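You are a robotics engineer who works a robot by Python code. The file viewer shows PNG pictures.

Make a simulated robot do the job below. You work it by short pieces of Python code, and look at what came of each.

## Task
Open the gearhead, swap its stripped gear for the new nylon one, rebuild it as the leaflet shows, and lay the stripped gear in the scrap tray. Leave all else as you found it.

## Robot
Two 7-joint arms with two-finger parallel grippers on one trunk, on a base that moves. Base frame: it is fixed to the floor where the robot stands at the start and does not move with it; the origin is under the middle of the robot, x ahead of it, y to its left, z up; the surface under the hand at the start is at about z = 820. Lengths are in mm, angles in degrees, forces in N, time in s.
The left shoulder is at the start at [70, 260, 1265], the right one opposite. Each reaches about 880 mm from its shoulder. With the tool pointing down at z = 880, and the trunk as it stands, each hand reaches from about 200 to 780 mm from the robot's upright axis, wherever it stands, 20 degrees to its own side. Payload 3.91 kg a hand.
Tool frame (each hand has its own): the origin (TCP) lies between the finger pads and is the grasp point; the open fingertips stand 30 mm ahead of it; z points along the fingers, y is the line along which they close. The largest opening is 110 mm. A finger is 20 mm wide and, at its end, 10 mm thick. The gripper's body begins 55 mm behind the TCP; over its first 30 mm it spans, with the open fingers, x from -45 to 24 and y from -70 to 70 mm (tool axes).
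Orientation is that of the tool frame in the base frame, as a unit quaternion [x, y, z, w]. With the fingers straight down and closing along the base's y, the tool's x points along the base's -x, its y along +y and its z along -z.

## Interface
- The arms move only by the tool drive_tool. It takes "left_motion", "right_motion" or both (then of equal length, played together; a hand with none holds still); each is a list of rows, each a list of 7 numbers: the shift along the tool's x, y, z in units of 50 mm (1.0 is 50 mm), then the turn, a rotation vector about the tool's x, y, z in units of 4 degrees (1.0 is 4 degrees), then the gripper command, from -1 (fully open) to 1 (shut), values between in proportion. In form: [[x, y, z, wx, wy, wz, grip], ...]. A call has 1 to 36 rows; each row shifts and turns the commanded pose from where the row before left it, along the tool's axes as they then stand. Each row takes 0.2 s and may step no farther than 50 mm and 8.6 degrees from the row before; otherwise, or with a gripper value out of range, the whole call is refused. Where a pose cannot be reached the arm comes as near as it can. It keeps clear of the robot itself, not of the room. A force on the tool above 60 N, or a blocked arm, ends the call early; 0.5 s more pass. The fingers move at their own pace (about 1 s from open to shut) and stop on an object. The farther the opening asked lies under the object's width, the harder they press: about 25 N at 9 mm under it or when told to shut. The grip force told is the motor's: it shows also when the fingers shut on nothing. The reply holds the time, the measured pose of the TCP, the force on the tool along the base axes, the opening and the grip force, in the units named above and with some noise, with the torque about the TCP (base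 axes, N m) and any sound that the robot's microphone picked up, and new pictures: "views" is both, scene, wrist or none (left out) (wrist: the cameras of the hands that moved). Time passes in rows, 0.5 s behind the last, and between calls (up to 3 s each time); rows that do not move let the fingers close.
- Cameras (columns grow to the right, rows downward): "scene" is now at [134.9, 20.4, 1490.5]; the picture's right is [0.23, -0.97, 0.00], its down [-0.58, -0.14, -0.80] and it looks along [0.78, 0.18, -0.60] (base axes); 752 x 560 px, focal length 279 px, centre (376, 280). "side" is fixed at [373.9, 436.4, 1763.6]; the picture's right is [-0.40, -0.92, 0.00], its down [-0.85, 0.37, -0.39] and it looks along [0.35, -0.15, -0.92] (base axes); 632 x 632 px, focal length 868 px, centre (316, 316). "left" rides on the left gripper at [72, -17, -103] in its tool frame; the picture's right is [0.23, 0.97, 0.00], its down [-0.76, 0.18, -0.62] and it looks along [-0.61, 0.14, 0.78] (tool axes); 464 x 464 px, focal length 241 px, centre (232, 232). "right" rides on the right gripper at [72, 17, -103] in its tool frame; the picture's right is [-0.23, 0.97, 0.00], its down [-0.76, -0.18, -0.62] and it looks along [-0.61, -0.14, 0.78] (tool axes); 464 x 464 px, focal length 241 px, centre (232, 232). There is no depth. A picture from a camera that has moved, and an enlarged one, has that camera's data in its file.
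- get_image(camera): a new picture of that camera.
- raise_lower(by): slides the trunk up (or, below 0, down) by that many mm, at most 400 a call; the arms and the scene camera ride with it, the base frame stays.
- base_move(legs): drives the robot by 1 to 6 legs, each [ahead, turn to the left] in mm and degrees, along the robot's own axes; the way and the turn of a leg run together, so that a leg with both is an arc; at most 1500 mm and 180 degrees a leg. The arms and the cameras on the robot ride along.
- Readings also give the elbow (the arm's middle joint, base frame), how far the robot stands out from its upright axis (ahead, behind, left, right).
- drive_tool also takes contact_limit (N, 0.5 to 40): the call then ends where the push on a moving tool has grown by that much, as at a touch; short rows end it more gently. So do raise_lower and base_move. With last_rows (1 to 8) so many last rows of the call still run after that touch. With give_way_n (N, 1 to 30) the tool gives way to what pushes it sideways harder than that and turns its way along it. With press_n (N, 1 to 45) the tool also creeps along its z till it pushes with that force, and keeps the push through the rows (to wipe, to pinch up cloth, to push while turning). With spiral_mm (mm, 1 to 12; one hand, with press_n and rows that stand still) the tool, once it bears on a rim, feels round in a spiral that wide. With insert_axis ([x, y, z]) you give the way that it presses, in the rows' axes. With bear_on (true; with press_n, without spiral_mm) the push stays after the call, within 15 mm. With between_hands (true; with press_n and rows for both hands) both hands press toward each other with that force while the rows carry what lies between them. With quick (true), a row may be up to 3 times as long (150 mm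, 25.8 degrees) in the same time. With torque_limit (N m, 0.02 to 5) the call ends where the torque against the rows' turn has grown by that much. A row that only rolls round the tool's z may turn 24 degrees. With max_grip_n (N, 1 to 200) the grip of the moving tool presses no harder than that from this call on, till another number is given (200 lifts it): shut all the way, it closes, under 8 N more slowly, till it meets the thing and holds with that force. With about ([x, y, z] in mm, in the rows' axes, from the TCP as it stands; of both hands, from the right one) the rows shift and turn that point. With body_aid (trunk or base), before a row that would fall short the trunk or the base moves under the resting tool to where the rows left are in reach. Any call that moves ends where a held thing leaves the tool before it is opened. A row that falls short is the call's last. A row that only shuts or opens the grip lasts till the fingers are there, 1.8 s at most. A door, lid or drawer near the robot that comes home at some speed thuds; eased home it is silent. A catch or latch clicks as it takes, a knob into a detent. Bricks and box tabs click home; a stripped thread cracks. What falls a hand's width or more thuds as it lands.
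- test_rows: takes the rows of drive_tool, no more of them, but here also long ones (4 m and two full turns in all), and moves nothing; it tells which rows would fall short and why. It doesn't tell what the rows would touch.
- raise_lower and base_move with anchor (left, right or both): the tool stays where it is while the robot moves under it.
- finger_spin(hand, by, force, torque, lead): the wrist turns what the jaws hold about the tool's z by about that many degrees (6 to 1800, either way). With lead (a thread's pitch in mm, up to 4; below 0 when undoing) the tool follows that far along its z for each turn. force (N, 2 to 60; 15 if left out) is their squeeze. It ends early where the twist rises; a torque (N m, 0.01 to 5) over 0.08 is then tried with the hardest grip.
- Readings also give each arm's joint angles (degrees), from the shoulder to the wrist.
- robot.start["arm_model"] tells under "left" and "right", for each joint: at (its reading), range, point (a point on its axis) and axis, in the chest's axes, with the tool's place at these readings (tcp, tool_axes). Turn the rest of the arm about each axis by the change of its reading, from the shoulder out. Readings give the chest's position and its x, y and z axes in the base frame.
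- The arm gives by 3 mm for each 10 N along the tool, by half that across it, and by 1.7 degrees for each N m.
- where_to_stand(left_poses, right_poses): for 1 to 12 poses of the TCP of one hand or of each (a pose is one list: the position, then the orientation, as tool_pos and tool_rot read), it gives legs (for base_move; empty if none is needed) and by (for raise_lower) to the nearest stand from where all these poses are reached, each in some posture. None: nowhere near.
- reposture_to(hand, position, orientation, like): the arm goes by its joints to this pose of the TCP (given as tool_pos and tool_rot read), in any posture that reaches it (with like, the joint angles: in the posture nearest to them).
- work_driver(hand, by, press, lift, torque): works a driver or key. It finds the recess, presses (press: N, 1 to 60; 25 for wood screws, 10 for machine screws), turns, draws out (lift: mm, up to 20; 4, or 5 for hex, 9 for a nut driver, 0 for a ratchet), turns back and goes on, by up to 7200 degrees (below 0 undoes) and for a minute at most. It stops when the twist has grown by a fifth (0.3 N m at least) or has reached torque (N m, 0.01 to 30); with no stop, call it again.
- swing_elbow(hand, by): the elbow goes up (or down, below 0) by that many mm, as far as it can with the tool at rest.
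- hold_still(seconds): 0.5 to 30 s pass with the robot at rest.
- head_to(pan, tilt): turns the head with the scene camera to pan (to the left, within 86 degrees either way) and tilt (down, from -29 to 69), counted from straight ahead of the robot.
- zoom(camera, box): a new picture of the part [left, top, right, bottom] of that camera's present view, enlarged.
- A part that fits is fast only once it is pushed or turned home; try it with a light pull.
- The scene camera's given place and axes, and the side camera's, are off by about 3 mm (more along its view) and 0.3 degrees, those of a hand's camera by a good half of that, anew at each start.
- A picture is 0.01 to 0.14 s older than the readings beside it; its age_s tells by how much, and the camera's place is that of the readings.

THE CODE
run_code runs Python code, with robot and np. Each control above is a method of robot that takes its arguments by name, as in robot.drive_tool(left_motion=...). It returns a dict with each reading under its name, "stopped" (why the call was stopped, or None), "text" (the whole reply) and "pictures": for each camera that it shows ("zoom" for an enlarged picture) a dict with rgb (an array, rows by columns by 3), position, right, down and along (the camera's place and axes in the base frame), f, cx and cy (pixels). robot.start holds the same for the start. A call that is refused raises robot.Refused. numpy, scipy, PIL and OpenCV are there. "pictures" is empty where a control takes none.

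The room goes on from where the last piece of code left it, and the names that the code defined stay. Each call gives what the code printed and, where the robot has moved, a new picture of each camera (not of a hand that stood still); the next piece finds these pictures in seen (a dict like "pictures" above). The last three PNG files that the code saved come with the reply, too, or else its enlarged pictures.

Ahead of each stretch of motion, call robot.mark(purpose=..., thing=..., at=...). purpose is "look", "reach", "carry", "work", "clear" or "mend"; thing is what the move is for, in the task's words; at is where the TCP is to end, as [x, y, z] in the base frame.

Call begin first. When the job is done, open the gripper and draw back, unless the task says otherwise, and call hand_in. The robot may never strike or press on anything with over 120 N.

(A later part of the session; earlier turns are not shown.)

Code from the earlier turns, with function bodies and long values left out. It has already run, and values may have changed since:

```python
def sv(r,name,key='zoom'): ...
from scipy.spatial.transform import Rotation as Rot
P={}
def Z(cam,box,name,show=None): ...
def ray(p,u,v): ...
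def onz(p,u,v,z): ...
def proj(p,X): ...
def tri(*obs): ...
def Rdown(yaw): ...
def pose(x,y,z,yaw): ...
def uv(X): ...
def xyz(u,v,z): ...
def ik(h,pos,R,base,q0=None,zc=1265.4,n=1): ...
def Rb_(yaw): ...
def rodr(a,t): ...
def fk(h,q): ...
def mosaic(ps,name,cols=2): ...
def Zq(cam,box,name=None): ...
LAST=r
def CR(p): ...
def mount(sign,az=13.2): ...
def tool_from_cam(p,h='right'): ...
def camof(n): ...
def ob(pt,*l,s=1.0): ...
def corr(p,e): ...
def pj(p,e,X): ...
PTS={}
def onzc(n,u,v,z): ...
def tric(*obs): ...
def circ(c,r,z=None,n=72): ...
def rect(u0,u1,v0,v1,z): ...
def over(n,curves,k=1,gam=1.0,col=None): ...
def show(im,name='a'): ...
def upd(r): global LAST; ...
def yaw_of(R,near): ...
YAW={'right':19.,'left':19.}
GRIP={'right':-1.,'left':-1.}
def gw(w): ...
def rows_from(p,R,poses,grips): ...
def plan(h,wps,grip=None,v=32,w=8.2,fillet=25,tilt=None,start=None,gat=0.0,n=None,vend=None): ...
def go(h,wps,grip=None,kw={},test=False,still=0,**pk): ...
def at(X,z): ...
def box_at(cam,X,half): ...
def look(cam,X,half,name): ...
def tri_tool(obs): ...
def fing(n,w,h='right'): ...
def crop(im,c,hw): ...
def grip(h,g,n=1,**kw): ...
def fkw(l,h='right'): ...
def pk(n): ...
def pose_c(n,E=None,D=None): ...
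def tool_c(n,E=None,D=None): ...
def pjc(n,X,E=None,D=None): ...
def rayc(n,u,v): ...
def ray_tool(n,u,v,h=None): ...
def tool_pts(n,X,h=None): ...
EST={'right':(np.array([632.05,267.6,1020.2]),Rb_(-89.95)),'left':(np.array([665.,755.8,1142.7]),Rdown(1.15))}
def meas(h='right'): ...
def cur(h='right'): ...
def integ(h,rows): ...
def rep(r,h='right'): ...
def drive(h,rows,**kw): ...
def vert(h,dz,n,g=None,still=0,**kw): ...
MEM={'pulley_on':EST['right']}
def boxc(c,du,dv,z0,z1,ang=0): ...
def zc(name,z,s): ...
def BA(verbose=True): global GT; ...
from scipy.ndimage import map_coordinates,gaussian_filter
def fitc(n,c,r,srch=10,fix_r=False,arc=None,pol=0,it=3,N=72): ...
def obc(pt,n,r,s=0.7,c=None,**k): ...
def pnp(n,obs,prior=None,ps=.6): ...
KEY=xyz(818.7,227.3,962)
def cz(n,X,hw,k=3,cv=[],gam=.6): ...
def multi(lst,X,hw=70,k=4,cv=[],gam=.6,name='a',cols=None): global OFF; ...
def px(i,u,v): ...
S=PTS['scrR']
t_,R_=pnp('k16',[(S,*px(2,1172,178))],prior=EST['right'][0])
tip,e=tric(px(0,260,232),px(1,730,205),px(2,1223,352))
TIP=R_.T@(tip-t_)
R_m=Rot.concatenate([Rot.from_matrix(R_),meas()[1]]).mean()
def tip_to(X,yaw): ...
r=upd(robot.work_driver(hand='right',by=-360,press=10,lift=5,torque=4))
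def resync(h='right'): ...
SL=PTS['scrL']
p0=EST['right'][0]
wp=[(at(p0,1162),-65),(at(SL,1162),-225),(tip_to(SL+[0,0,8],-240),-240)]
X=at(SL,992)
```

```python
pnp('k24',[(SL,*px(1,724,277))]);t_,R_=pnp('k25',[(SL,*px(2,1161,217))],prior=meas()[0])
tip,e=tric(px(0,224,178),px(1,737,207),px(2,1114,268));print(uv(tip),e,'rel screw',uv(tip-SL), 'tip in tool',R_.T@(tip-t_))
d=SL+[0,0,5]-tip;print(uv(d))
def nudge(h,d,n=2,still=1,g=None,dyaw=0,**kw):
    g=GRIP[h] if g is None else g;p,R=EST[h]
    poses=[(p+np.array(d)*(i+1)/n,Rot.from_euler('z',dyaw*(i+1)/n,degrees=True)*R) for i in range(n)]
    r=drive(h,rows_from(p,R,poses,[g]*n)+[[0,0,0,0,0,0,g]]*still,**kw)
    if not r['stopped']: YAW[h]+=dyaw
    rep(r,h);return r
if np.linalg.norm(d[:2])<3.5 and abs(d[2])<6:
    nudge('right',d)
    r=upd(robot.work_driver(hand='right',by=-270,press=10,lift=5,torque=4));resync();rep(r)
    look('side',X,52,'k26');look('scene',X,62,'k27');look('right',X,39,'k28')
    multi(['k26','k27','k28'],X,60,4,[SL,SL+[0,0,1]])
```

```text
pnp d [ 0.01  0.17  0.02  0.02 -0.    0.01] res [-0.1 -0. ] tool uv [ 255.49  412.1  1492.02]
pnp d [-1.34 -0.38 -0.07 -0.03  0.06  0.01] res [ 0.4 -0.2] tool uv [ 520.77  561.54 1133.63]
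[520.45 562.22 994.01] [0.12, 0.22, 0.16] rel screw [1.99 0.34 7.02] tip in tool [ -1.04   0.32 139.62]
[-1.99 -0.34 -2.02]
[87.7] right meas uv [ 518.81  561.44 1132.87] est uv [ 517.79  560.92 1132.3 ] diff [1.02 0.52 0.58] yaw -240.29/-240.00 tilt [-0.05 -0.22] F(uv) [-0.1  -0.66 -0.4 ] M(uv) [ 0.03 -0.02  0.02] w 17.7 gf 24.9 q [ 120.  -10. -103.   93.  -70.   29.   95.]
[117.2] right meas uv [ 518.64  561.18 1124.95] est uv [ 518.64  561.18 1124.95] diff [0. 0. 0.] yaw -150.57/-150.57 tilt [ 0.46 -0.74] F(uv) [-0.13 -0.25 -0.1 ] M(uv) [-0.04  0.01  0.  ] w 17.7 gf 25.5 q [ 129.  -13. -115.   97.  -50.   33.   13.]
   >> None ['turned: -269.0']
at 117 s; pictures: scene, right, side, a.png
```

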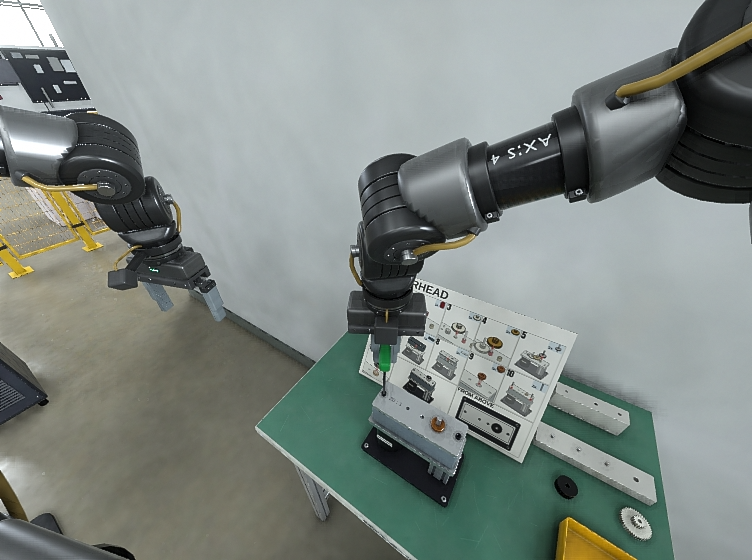

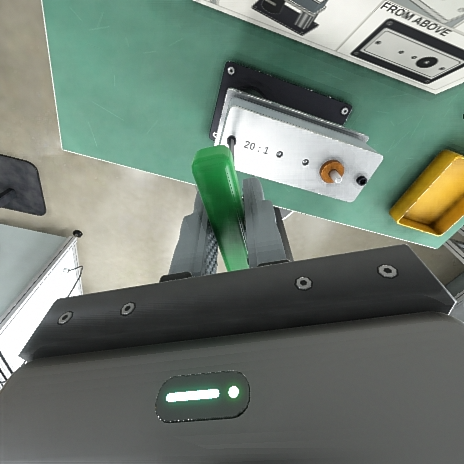

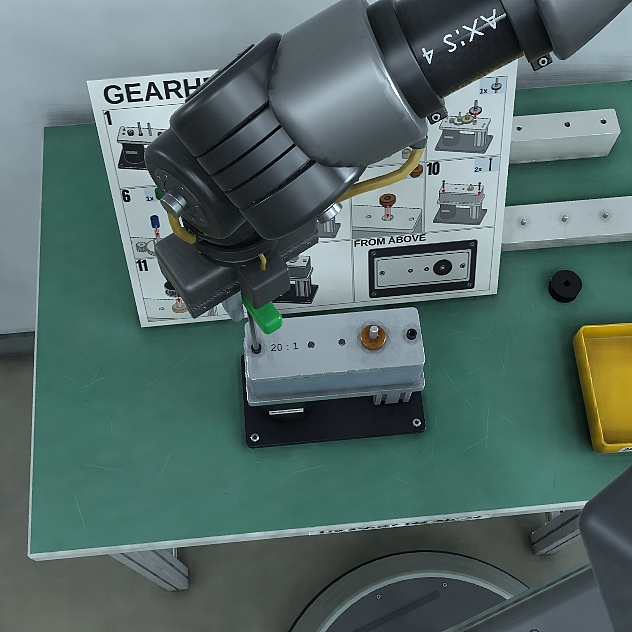

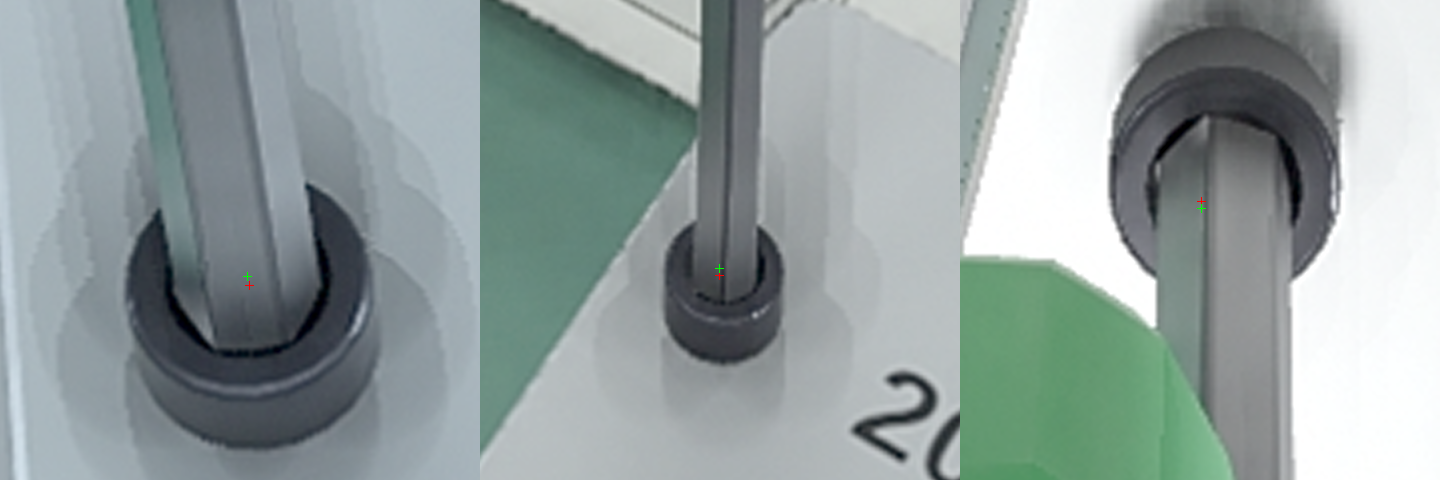

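```python
TIP=np.array([-1.1,0.5,139.5]);kh=PTS['keyhole'];p0=EST['right'][0]
robot.mark(purpose='carry',thing='hex key',at=KEY.tolist())
wp=[(at(p0,1168),YAW['right']),(xyz(570,290,1168),-290),(xyz(780,170,1090),-360),(tip_to(kh+[0,0,28],-360),-360),(tip_to(kh+[0,0,7],-360),-360)]
go('right',wp,test=True,fillet=[15,60,40,10])
go('right',wp,fillet=[15,60,40,10],still=3)
X=at(kh,875)
look('side',X,52,'k29');look('scene',X,62,'k30');look('right',X,39,'k31')
multi(['k29','k30','k31'],X,60,4,[kh,kh+[0,0,7]])
```

```text
32 every row is in reach
[124.3] right meas uv [ 817.62  225.29 1017.9 ] est uv [ 817.65  226.43 1017.31] diff [-0.03 -1.14  0.59] yaw -359.90/-360.00 tilt [-0.01  0.03] F(uv) [ 0.38  0.12 -0.1 ] M(uv) [ 0.   -0.01 -0.03] w 17.7 gf 24.9 q [ 108.   32. -124.   79.  -69.   19.  155.]
at 124 s; pictures: scene, right, side, a.png
```

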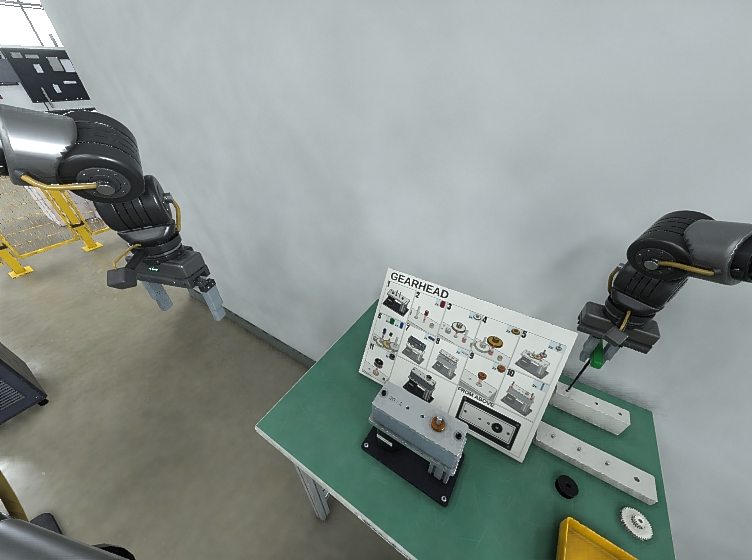

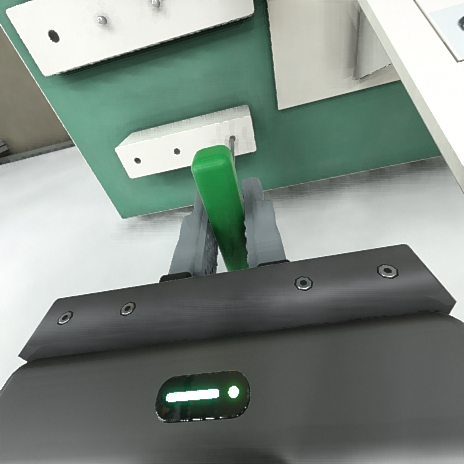

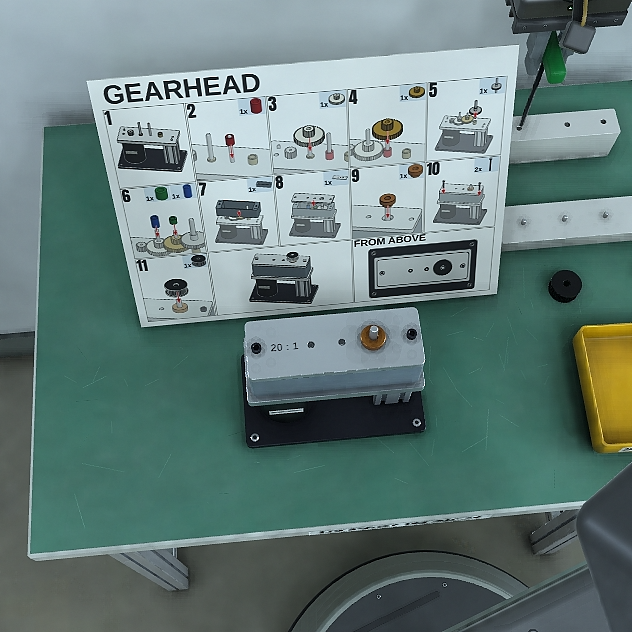

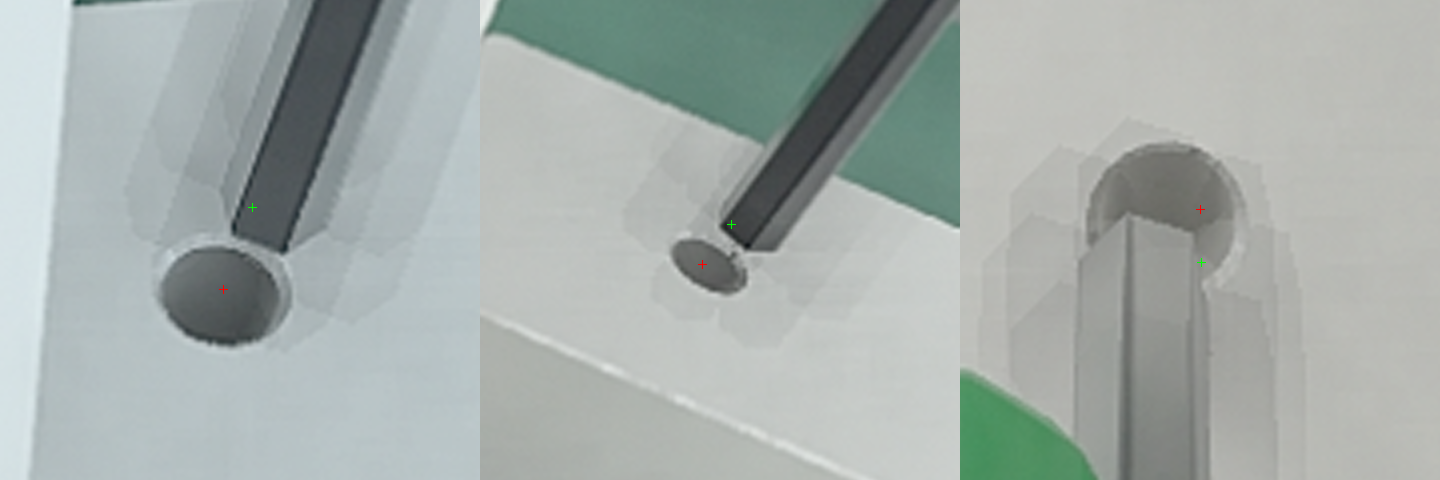

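```python
def reltri(X,ref,obj):
    o=[]
    for i,(a,b) in enumerate(zip(ref,obj)):
        if a is None: continue
        n,u0,v0=px(i,*a);_,u1,v1=px(i,*b);q=pjc(n,X);o.append((n,u1-u0+q[0],v1-v0+q[1]))
    Y,e=tric(*o);print('rel',uv(Y-X),e);return Y-X
d=reltri(kh,[(224,290),(708,264),(1167,225)],[(272,210),(752,228),(1143,279)])
nudge('right',-d+[0,0,3],still=0)
r=vert('right',-8,5,contact_limit=4)
if not r['stopped']: r=vert('right',-46,12,contact_limit=6)
```

```text
rel [-0.38 -0.94  7.54] [0.25, 0.2, 0.06]
[125.0] right meas uv [ 817.87  227.45 1013.89] est uv [ 818.03  227.36 1012.77] diff [-0.15  0.08  1.12] yaw -359.85/-360.00 tilt [0.04 0.01] F(uv) [ 0.29  0.09 -0.3 ] M(uv) [ 0.   -0.01  0.01] w 17.7 gf 25.1 q [ 107.   32. -124.   78.  -68.   19.  155.]
[126.4] right meas uv [ 818.42  227.17 1005.64] est uv [ 818.03  227.36 1004.77] diff [ 0.39 -0.2   0.87] yaw -359.86/-360.00 tilt [0.07 0.09] F(uv) [ 0.57  0.18 -0.4 ] M(uv) [-0.04  0.04  0.01] w 17.7 gf 25.4 q [ 106.   32. -124.   78.  -68.   19.  155.]
[129.2] right meas uv [816.81 226.5  963.61] est uv [818.03 227.36 958.77] diff [-1.21 -0.86  4.84] yaw -359.81/-360.00 tilt [-0.05 -0.08] F(uv) [-1.33 -0.43  4.2 ] M(uv) [-0.06  0.06  0.03] w 17.7 gf 25.2 q [  99.   32. -120.   75.  -67.   14.  153.]
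at 129 s; pictures: scene, right, side
```

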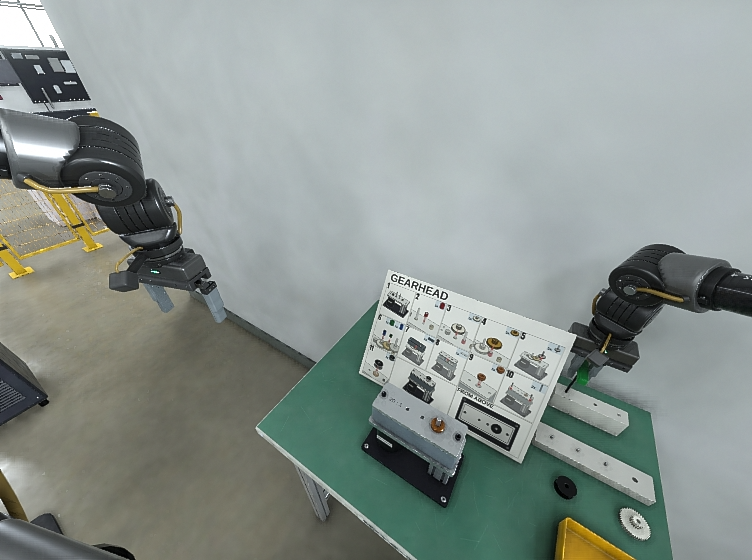

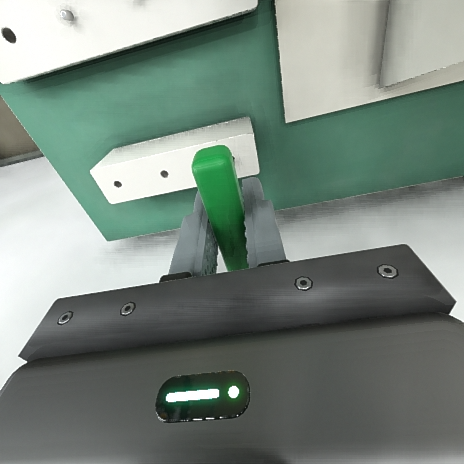

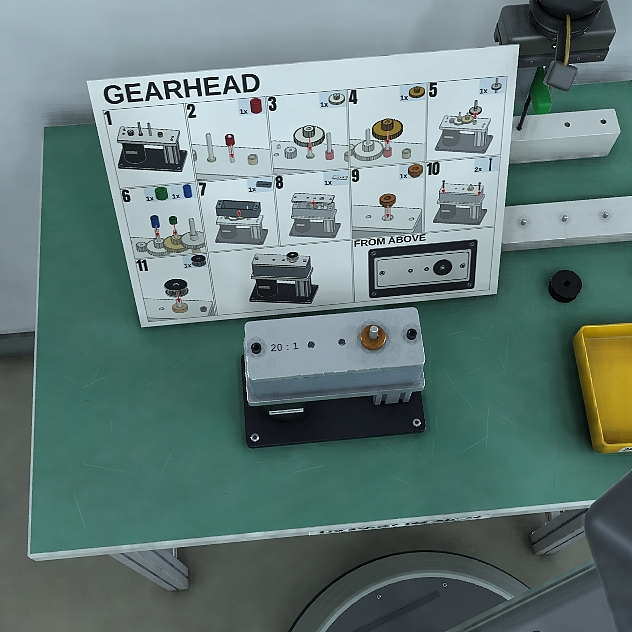

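```python
MEM['key2']=meas()
robot.mark(purpose='clear',thing='hex key',at=at(KEY,1018).tolist())
grip('right',gw(34),still=0) if False else grip('right',gw(34))
p0,R0=EST['right'];EST['right']=(p0+[0,0,0.9],R0)
S=PTS['scrR']
robot.mark(purpose='reach',thing='right screw',at=at(S,1012).tolist())
wp=[(at(p0,1022),-360),(xyz(770,170,1050),-355),(xyz(570,290,1065),-290),(at(S,1050),-270),(at(S,1028),-270)]
go('right',wp,fillet=[12,40,60,15],grip=gw(22),gat=.5,still=3)
def fixcover(tag,pts=('pin2','pin1'),extra=[]):
    obs=[];ims=[]
    for k in pts:
        n=tag+k;look('right',PTS[k],39,n)
        c,r,e=fitc(n,PTS[k],3.75,srch=16);obs.append((PTS[k],n,*pjc(n,c)));ims.append(over(n,[circ(c,r)]));print(k,uv(c-PTS[k]),round(r,2),round(e,2))
    return obs,ims
look('right',at(S,988),39,'g1');look('right',at(PTS['shaft'],990),60,'g2')
mosaic([over('g1',[circ(S,5,988),circ(S,5,982)],gam=.6),over('g2',[circ(PTS['shaft'],11,980.85),circ(PTS['shaft'],11,987),circ(PTS['shaft'],3)],gam=.6)],'a.png')
```

```text
[130.4] right meas uv [817.51 226.85 963.27] est uv [818.03 227.36 958.77] diff [-0.52 -0.51  4.51] yaw -359.88/-360.00 tilt [0.1 0.1] F(uv) [-0.66  0.73  0.  ] M(uv) [0.01 0.04 0.01] w 34.4 gf 0.0 q [  99.   32. -120.   75.  -68.   14.  153.]
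[134.9] right meas uv [ 517.56  409.91 1028.19] est uv [ 518.63  411.83 1028.  ] diff [-1.07 -1.92  0.19] yaw -269.84/-270.00 tilt [-0.41  0.04] F(uv) [-1.52 -0.49 -0.1 ] M(uv) [ 0.01 -0.02  0.02] w 22.5 gf 0.2 q [ 110.    7. -110.  125.  -65.    7.  136.]
at 135 s; pictures: scene, right, side, a.png
```

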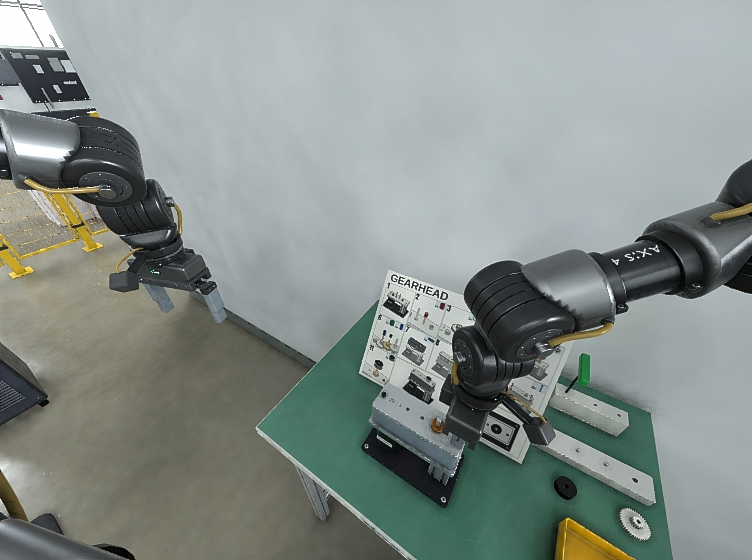

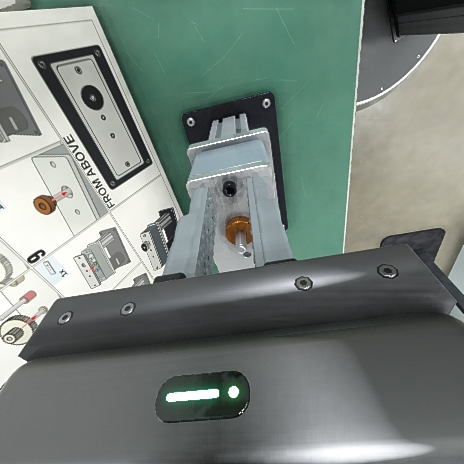

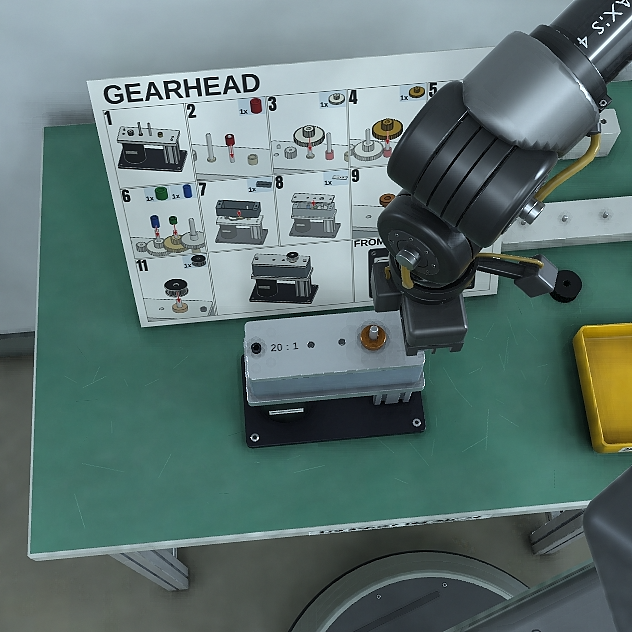

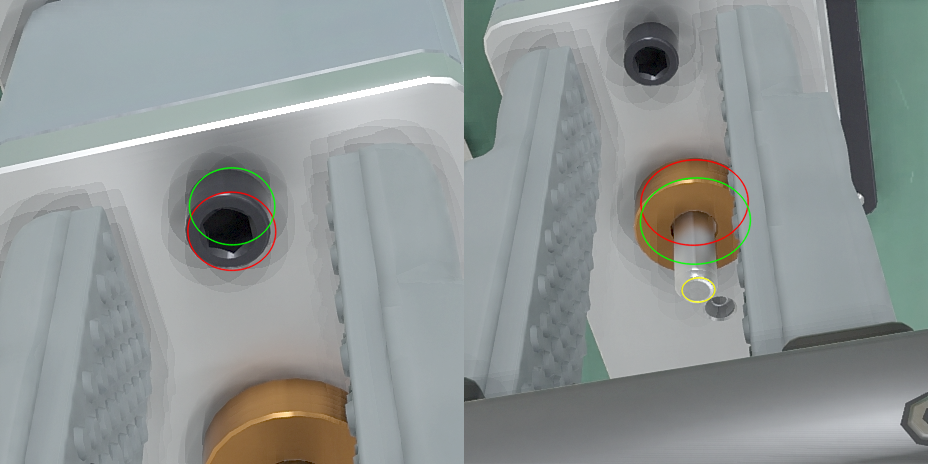

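```python
def rel_tool(n,c,r,**k):
    c2,r2,e=fitc(n,c,r,**k);t,R=tool_c(n);return c2,r2,e,uv(c2-t)
print(rel_tool('g1',at(S,987.8),5,arc=(-10,190)))
for i in range(3):
    r=upd(robot.hold_still(seconds=0.7));rep(r);look('right',at(S,988),39,'g1');print(rel_tool('g1',at(S,987.8),5,arc=(-10,190)))
```

```text
(array([620.61, 231.79, 987.8 ]), np.float64(4.828402646281706), 0.026749094071220725, array([  1.26,   1.64, -40.38]))
[135.6] right meas uv [ 517.83  409.74 1028.3 ] est uv [ 518.63  411.83 1028.  ] diff [-0.8  -2.09  0.3 ] yaw -269.85/-270.00 tilt [-0.41  0.04] F(uv) [ 0.31 -0.32  0.4 ] M(uv) [-0.02  0.    0.  ] w 22.5 gf 0.0 q [ 110.    7. -110.  125.  -65.    7.  136.]
(array([620.61, 231.76, 987.8 ]), np.float64(4.8351992487821205), 0.006991136056624825, array([  0.96,   1.82, -40.49]))
[136.3] right meas uv [ 517.78  409.73 1028.3 ] est uv [ 518.63  411.83 1028.  ] diff [-0.85 -2.11  0.3 ] yaw -269.85/-270.00 tilt [-0.41  0.04] F(uv) [-0.31  0.32 -0.1 ] M(uv) [-0.02  0.02 -0.01] w 22.5 gf 0.0 q [ 110.    7. -110.  125.  -65.    7.  136.]
(array([620.55, 231.78, 987.8 ]), np.float64(4.84218128077605), 0.02080679033965893, array([  1.  ,   1.85, -40.49]))
[137.0] right meas uv [ 517.72  409.76 1028.3 ] est uv [ 518.63  411.83 1028.  ] diff [-0.91 -2.07  0.3 ] yaw -269.85/-270.00 tilt [-0.41  0.04] F(uv) [-0.59  1.18 -0.4 ] M(uv) [-0.03 -0.01  0.01] w 22.5 gf 0.0 q [ 110.    7. -110.  125.  -65.    7.  136.]
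(array([620.58, 231.86, 987.8 ]), np.float64(4.829401436053339), 0.006524689975615949, array([  1.03,   1.84, -40.49]))
at 137 s; pictures: scene, side, 246_zoom.png, 250_zoom.png, 254_zoom.png
```

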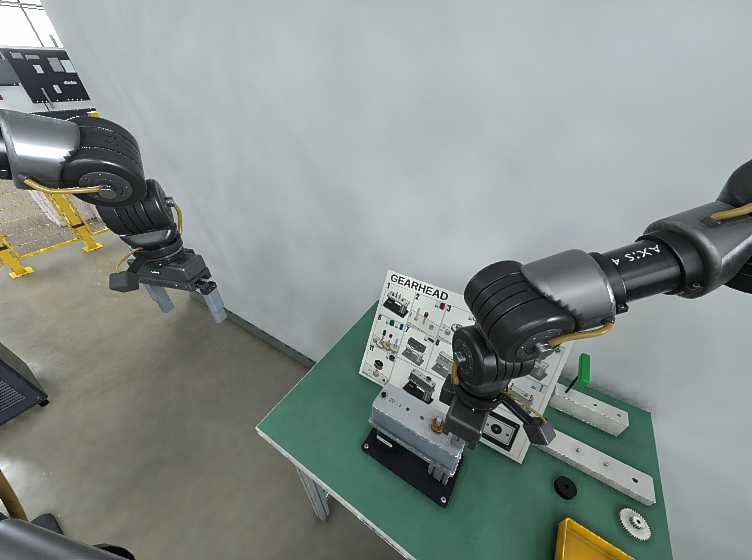

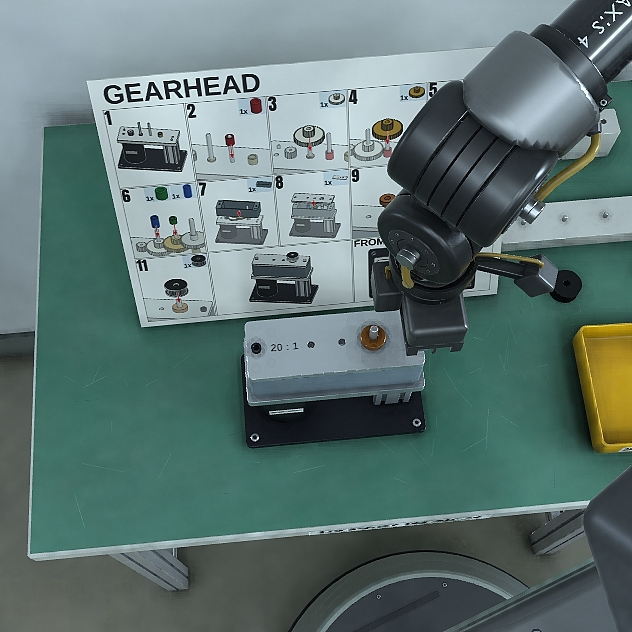

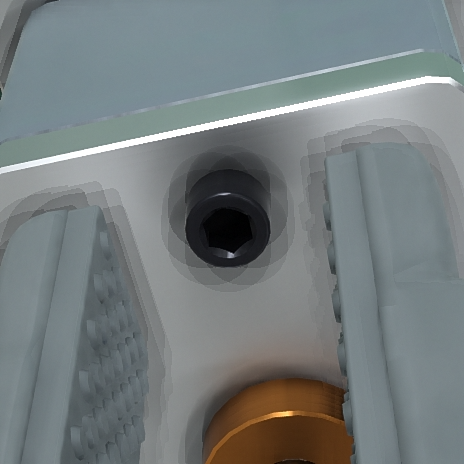

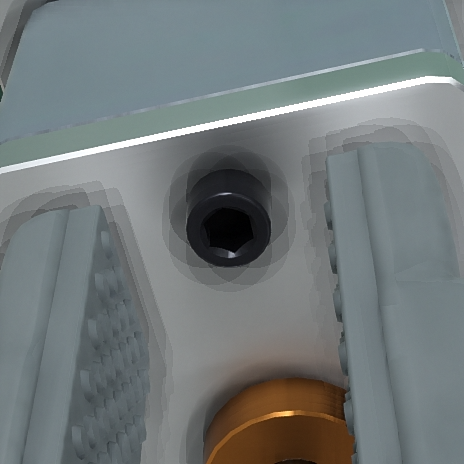

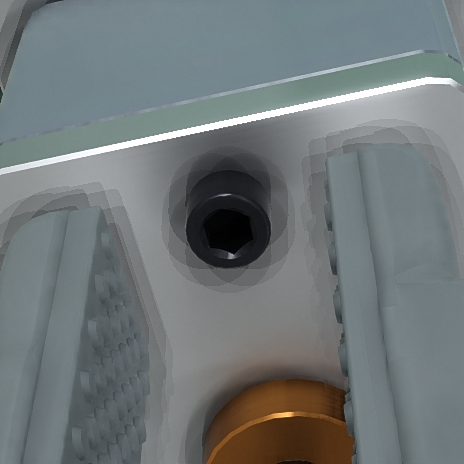

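```python
def sync_pic(n,c_fit=None,c_true=None,h='right'):
    """EST from picture n; z from mean of readings; lateral shifted so fitted feature = true feature"""
    t,R=tool_c(n);pm,Rm=meas(h)
    if c_fit is not None: t=t+at(np.array(c_true)-c_fit,0)
    EST[h]=(t,Rm)
c,r_,e,_=rel_tool('g1',at(S,987.8),5,arc=(-10,190));sync_pic('g1',c,S)
go('right',[(at(S,1012.2),-270)],v=8,still=1)
look('right',at(S,988),39,'g3');c,r_,e,d=rel_tool('g3',at(S,987.8),4.85,arc=(-10,190));print(uv(c),r_,e,d)
show(over('g3',[circ(c,r_),circ(c,5,981.8)]+fing('g3',LAST['right_width']),2,.6))
```

```text
[138.5] right meas uv [ 518.94  412.62 1011.61] est uv [ 518.63  411.83 1012.2 ] diff [ 0.31  0.79 -0.59] yaw -269.94/-270.00 tilt [0.01 0.27] F(uv) [-0.44  0.38  1.5 ] M(uv) [-0.03 -0.05 -0.04] w 22.5 gf 0.0 q [ 108.    6. -111.  124.  -65.    4.  134.]
[518.87 411.79 987.8 ] 4.607605706323556 0.15489633868969577 [ -0.19   0.48 -24.12]
at 139 s; pictures: scene, right, side, a.png
```

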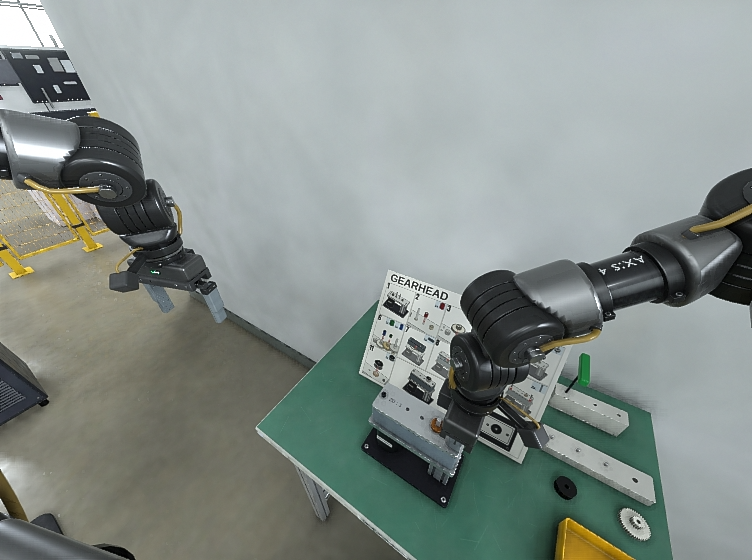

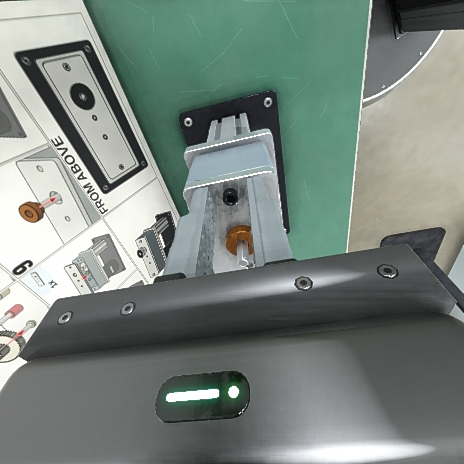

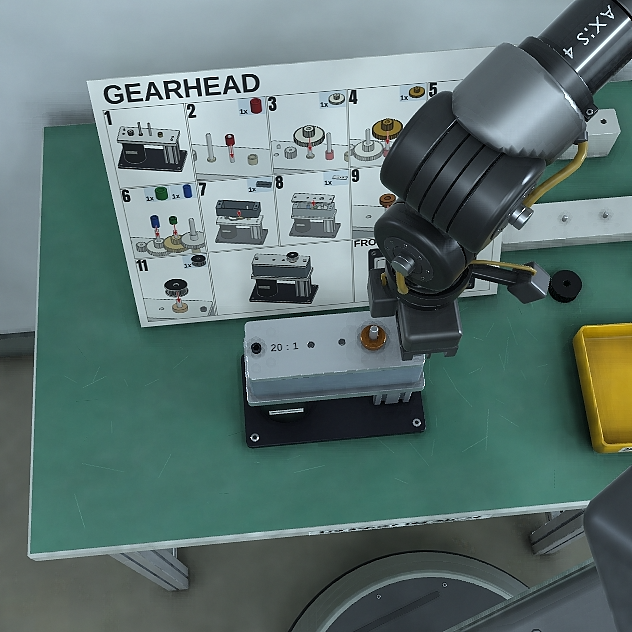

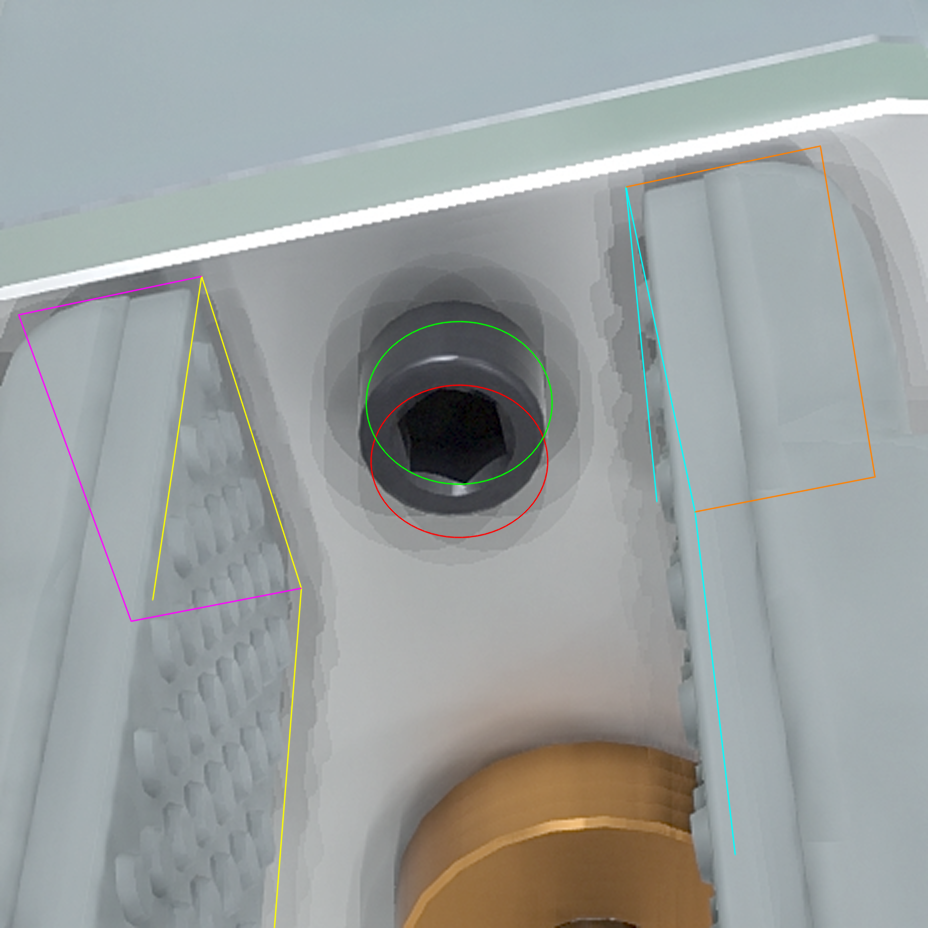

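```python
_fitc=fitc
def coarse(n,c,r,rng=2.5,arc=None,pol=0,N=48):
    im=gaussian_filter(np.sqrt(P[n]['rgb'].astype(float)),(1.5,1.5,0));gy,gx=np.gradient(im,axis=(0,1));c=np.array(c,float)
    q=pjc(n,circ(c,r,n=N+1))[:-1];qc=pjc(n,c);tg=np.roll(q,-1,0)-np.roll(q,1,0);nr=np.c_[tg[:,1],-tg[:,0]];nr/=np.linalg.norm(nr,axis=1)[:,None];nr*=np.sign(((q-qc)*nr).sum(1))[:,None]
    if arc is not None:
        an=np.degrees(np.arctan2(*(q-qc)[:,::-1].T));ok=np.zeros(N,bool)
        for a0,a1 in (arc if isinstance(arc,list) else [arc]): ok|=((an-a0)%360)<=((a1-a0)%360)
        q,nr=q[ok],nr[ok]
    sc=np.linalg.norm(pjc(n,c+[1,0,0])-qc);k=int(rng*sc)+1;S_=np.stack(np.meshgrid(np.arange(-k,k+1),np.arange(-k,k+1)),-1).reshape(-1,2)
    xy=np.floor(q[None]+S_[:,None]).astype(int);x=np.clip(xy[...,0],0,im.shape[1]-1);y=np.clip(xy[...,1],0,im.shape[0]-1)
    g=gx[y,x]*nr[None,:,0,None]+gy[y,x]*nr[None,:,1,None]
    g=np.linalg.norm(g,axis=-1) if pol==0 else np.maximum(pol*g.sum(-1),0)
    b=S_[np.sqrt(g).mean(1).argmax()];return onzc(n,*(qc+b),c[2])
def fitc(n,c,r,rng=2.5,srch=5,**k):
    c=coarse(n,c,r,rng,k.get('arc'),k.get('pol',0));return _fitc(n,c,r,srch=srch,**k)
def in_tool(n,X): t,R=tool_c(n);return R.T@(X-t)
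c,r_,e,d=rel_tool('g3',at(S,987.6),4.85,arc=(-10,190),pol=1);print(uv(c),r_,e,d,in_tool('g3',c))
c2,r2,e2=fitc('g3',at(S,982),5,arc=(190,350),pol=1);print(uv(c2),r2,e2,in_tool('g3',c2))
c3,r3,e3=fitc('g3',at(PTS['shaft'],980.85),11,arc=(190,290),pol=1,fix_r=True);print(uv(c3),r3,e3)
show(over('g3',[circ(c,r_),circ(c2,r2),circ(c3,r3)],2,.6))
```

```text
[518.9  410.29 987.6 ] 4.809845568242767 0.002572422385362927 [ -0.15  -1.03 -24.32] [ 0.99  0.06 24.32]
[520.04 413.83 982.  ] 4.9574193807009115 0.035578204417144654 [-2.57 -1.1  29.91]
[519.24 446.82 980.85] 11 0.08365825536105298
at 139 s; pictures: a.png
```

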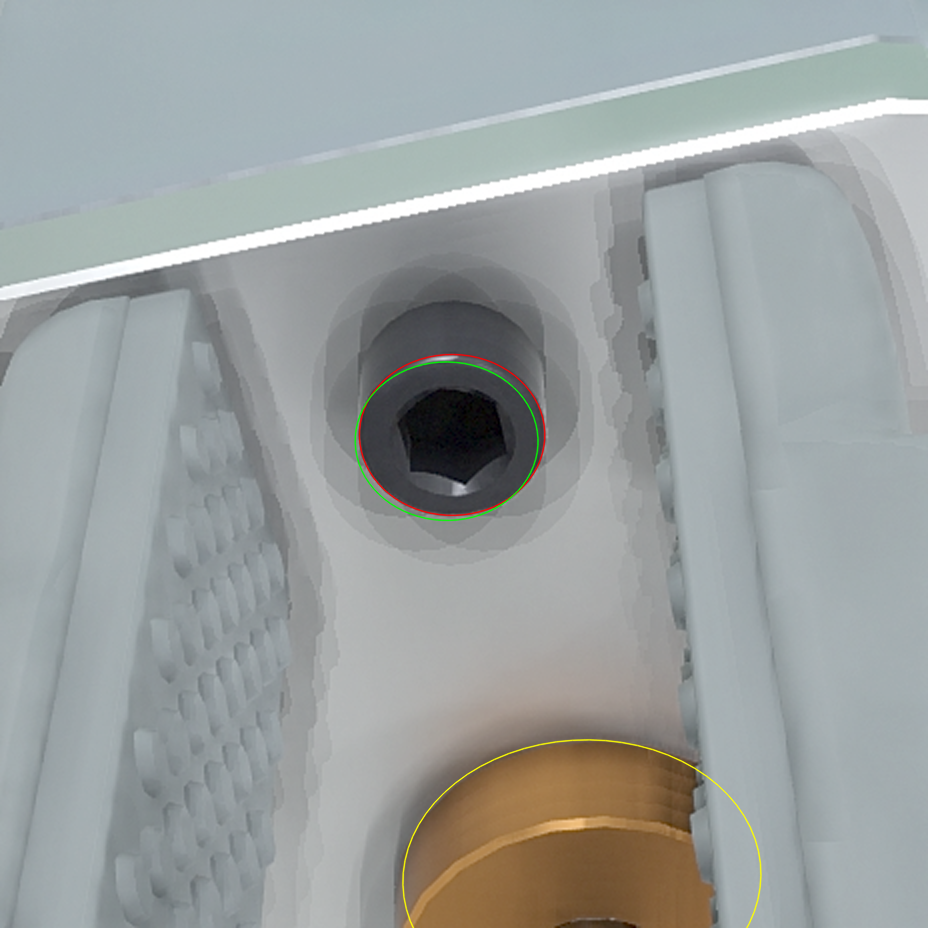

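```python
sh=PTS['shaft']
print(fitc('k12',at(sh,987),11,arc=(170,10)),fitc('k12',at(sh,980.85),11,arc=(20,160)),fitc('k13',at(sh,987),11,arc=(150,350)))
c,r_,e=fitc('g2',at(S,987.8),4.85,arc=(-10,190),pol=1)
pnp('g2',[(at(S,987.8),'g2',*pjc('g2',c)),(sh,'g2',697.5-464,290.5),(PTS['pin2'],'g2',720-464,308)])
look('right',PTS['boltR'],39,'g4');look('right',sh,39,'g5');look('scene',at(S,990),62,'g6')
mosaic([over('g4',[PTS['boltR']]),over('g5',[circ(sh,3),circ(sh,11.5,987),circ(sh,11.5,980.85)])],'a.png')
show(over('g6',fing('g3',22.5)+[circ(S,5,987.8),PTS['pin1'],PTS['pin2'],sh],2),'b')
```

```text
(array([632.37, 267.41, 987.  ]), np.float64(11.72808553160465), 0.0513173887404772) (array([634.26, 266.06, 980.85]), np.float64(11.571390884426156), 0.03290763549841369) (array([633.49, 267.5 , 987.  ]), np.float64(11.49743389542379), 0.08314474904773839)
pnp d [-0.18  0.27 -0.21  0.01  0.01 -0.01] res [ 0.8  0.2 -0.8 -0.3 -0.   0.2] tool uv [ 517.52  410.25 1027.97]
at 139 s; pictures: a.png, b.png
```

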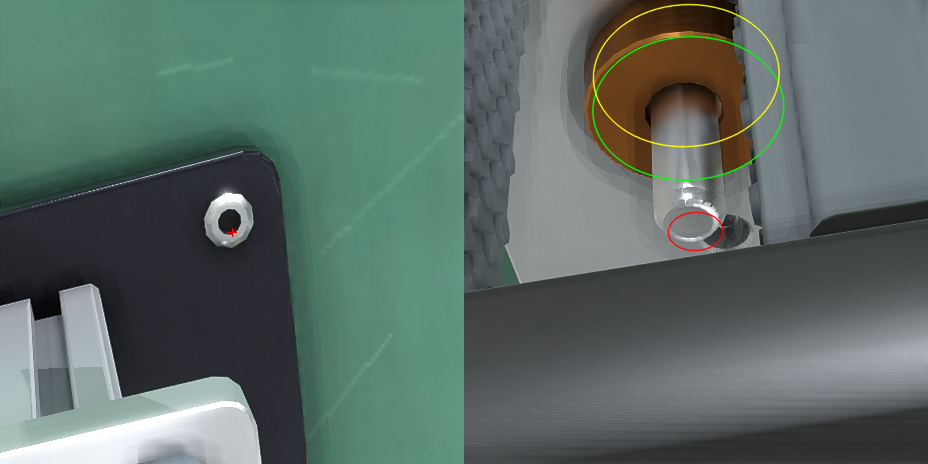

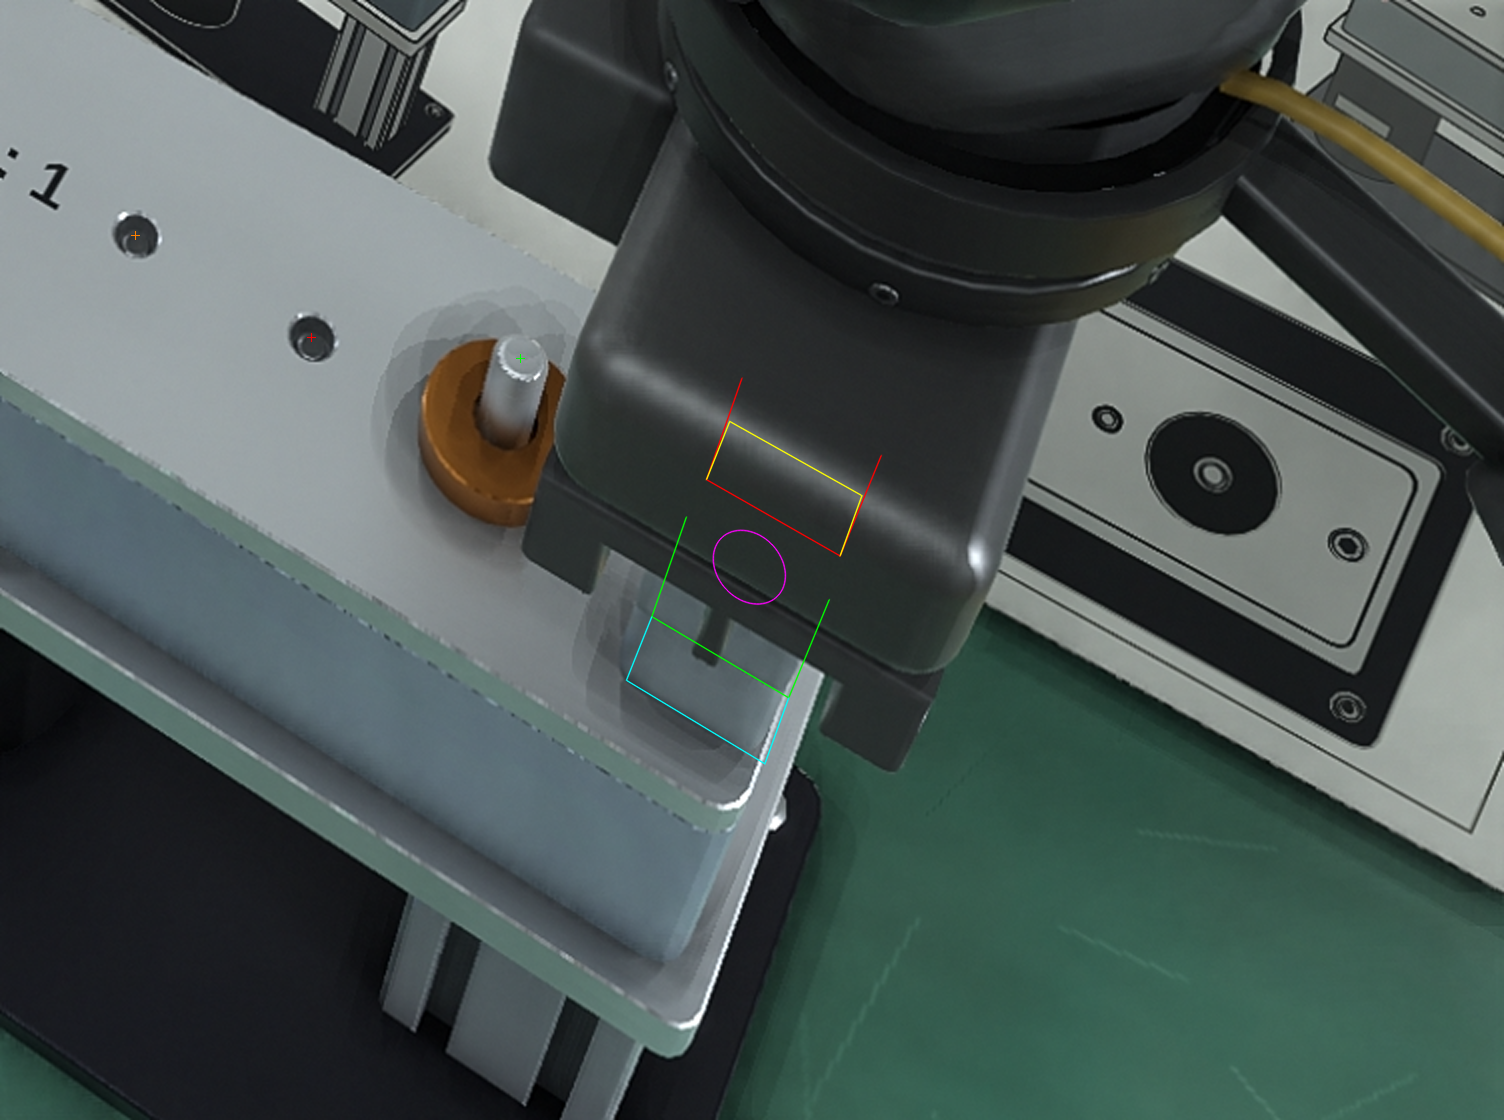

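```python
c,r_,e=fitc('g3',at(S,987.8),4.85,arc=(-10,190),pol=1)
t_,R_=pnp('g3',[(at(S,987.8),'g3',*pjc('g3',c)),(sh,'g5',690.5-464,222),(PTS['boltR'],'g4',230,221.5)],prior=np.array(LAST['right_tool_pos']),ps=.7)
st=in_tool('g3',at(S,985));print(st)
EST['right']=(t_,EST['right'][1])
robot.mark(purpose='work',thing='right screw',at=at(S,1020).tolist())
nudge('right',R_@[st[0],st[1],0]+[0,0,1012.0-t_[2]],n=1,still=0)
r=upd(robot.finger_spin(hand='right',by=-1800,force=15,lead=-1.0));resync();rep(r)
look('right',at(S,992),50,'g7');look('side',at(S,990),52,'g8')
show(over('g7',[circ(S,5,993)],1.5,.6));show(P['g8']['rgb'],'b')
```

```text
pnp d [ 0.29  1.69 -0.18  0.02 -0.02  0.01] res [ 0.  -0.   0.1  0.1 -0.1  0. ] tool uv [ 518.82  413.06 1011.77]
[ 1.19  0.1  26.77]
[139.0] right meas uv [ 518.13  412.06 1012.16] est uv [ 518.72  411.86 1012.  ] diff [-0.59  0.19  0.16] yaw -269.88/-270.00 tilt [0.09 0.23] F(uv) [-0.78  0.8   1.  ] M(uv) [0.01 0.01 0.02] w 22.5 gf 0.1 q [ 108.    7. -111.  124.  -65.    4.  135.]
[197.1] right meas uv [ 519.13  411.94 1020.04] est uv [ 519.13  411.94 1020.04] diff [0. 0. 0.] yaw 20.27/20.27 tilt [0.24 0.22] F(uv) [ 0.25 -0.13 -0.3 ] M(uv) [-0.01  0.02  0.01] w 8.9 gf 12.9 q [ 104.    8. -104.  124.  -73.    5. -156.]
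   >> it has come off its thread and is still held ['fingers rolled: -1010.0', 'strokes: 6', 'stopped: it has come off its thread and is still held']
at 197 s; pictures: scene, right, side, a.png, b.png
```

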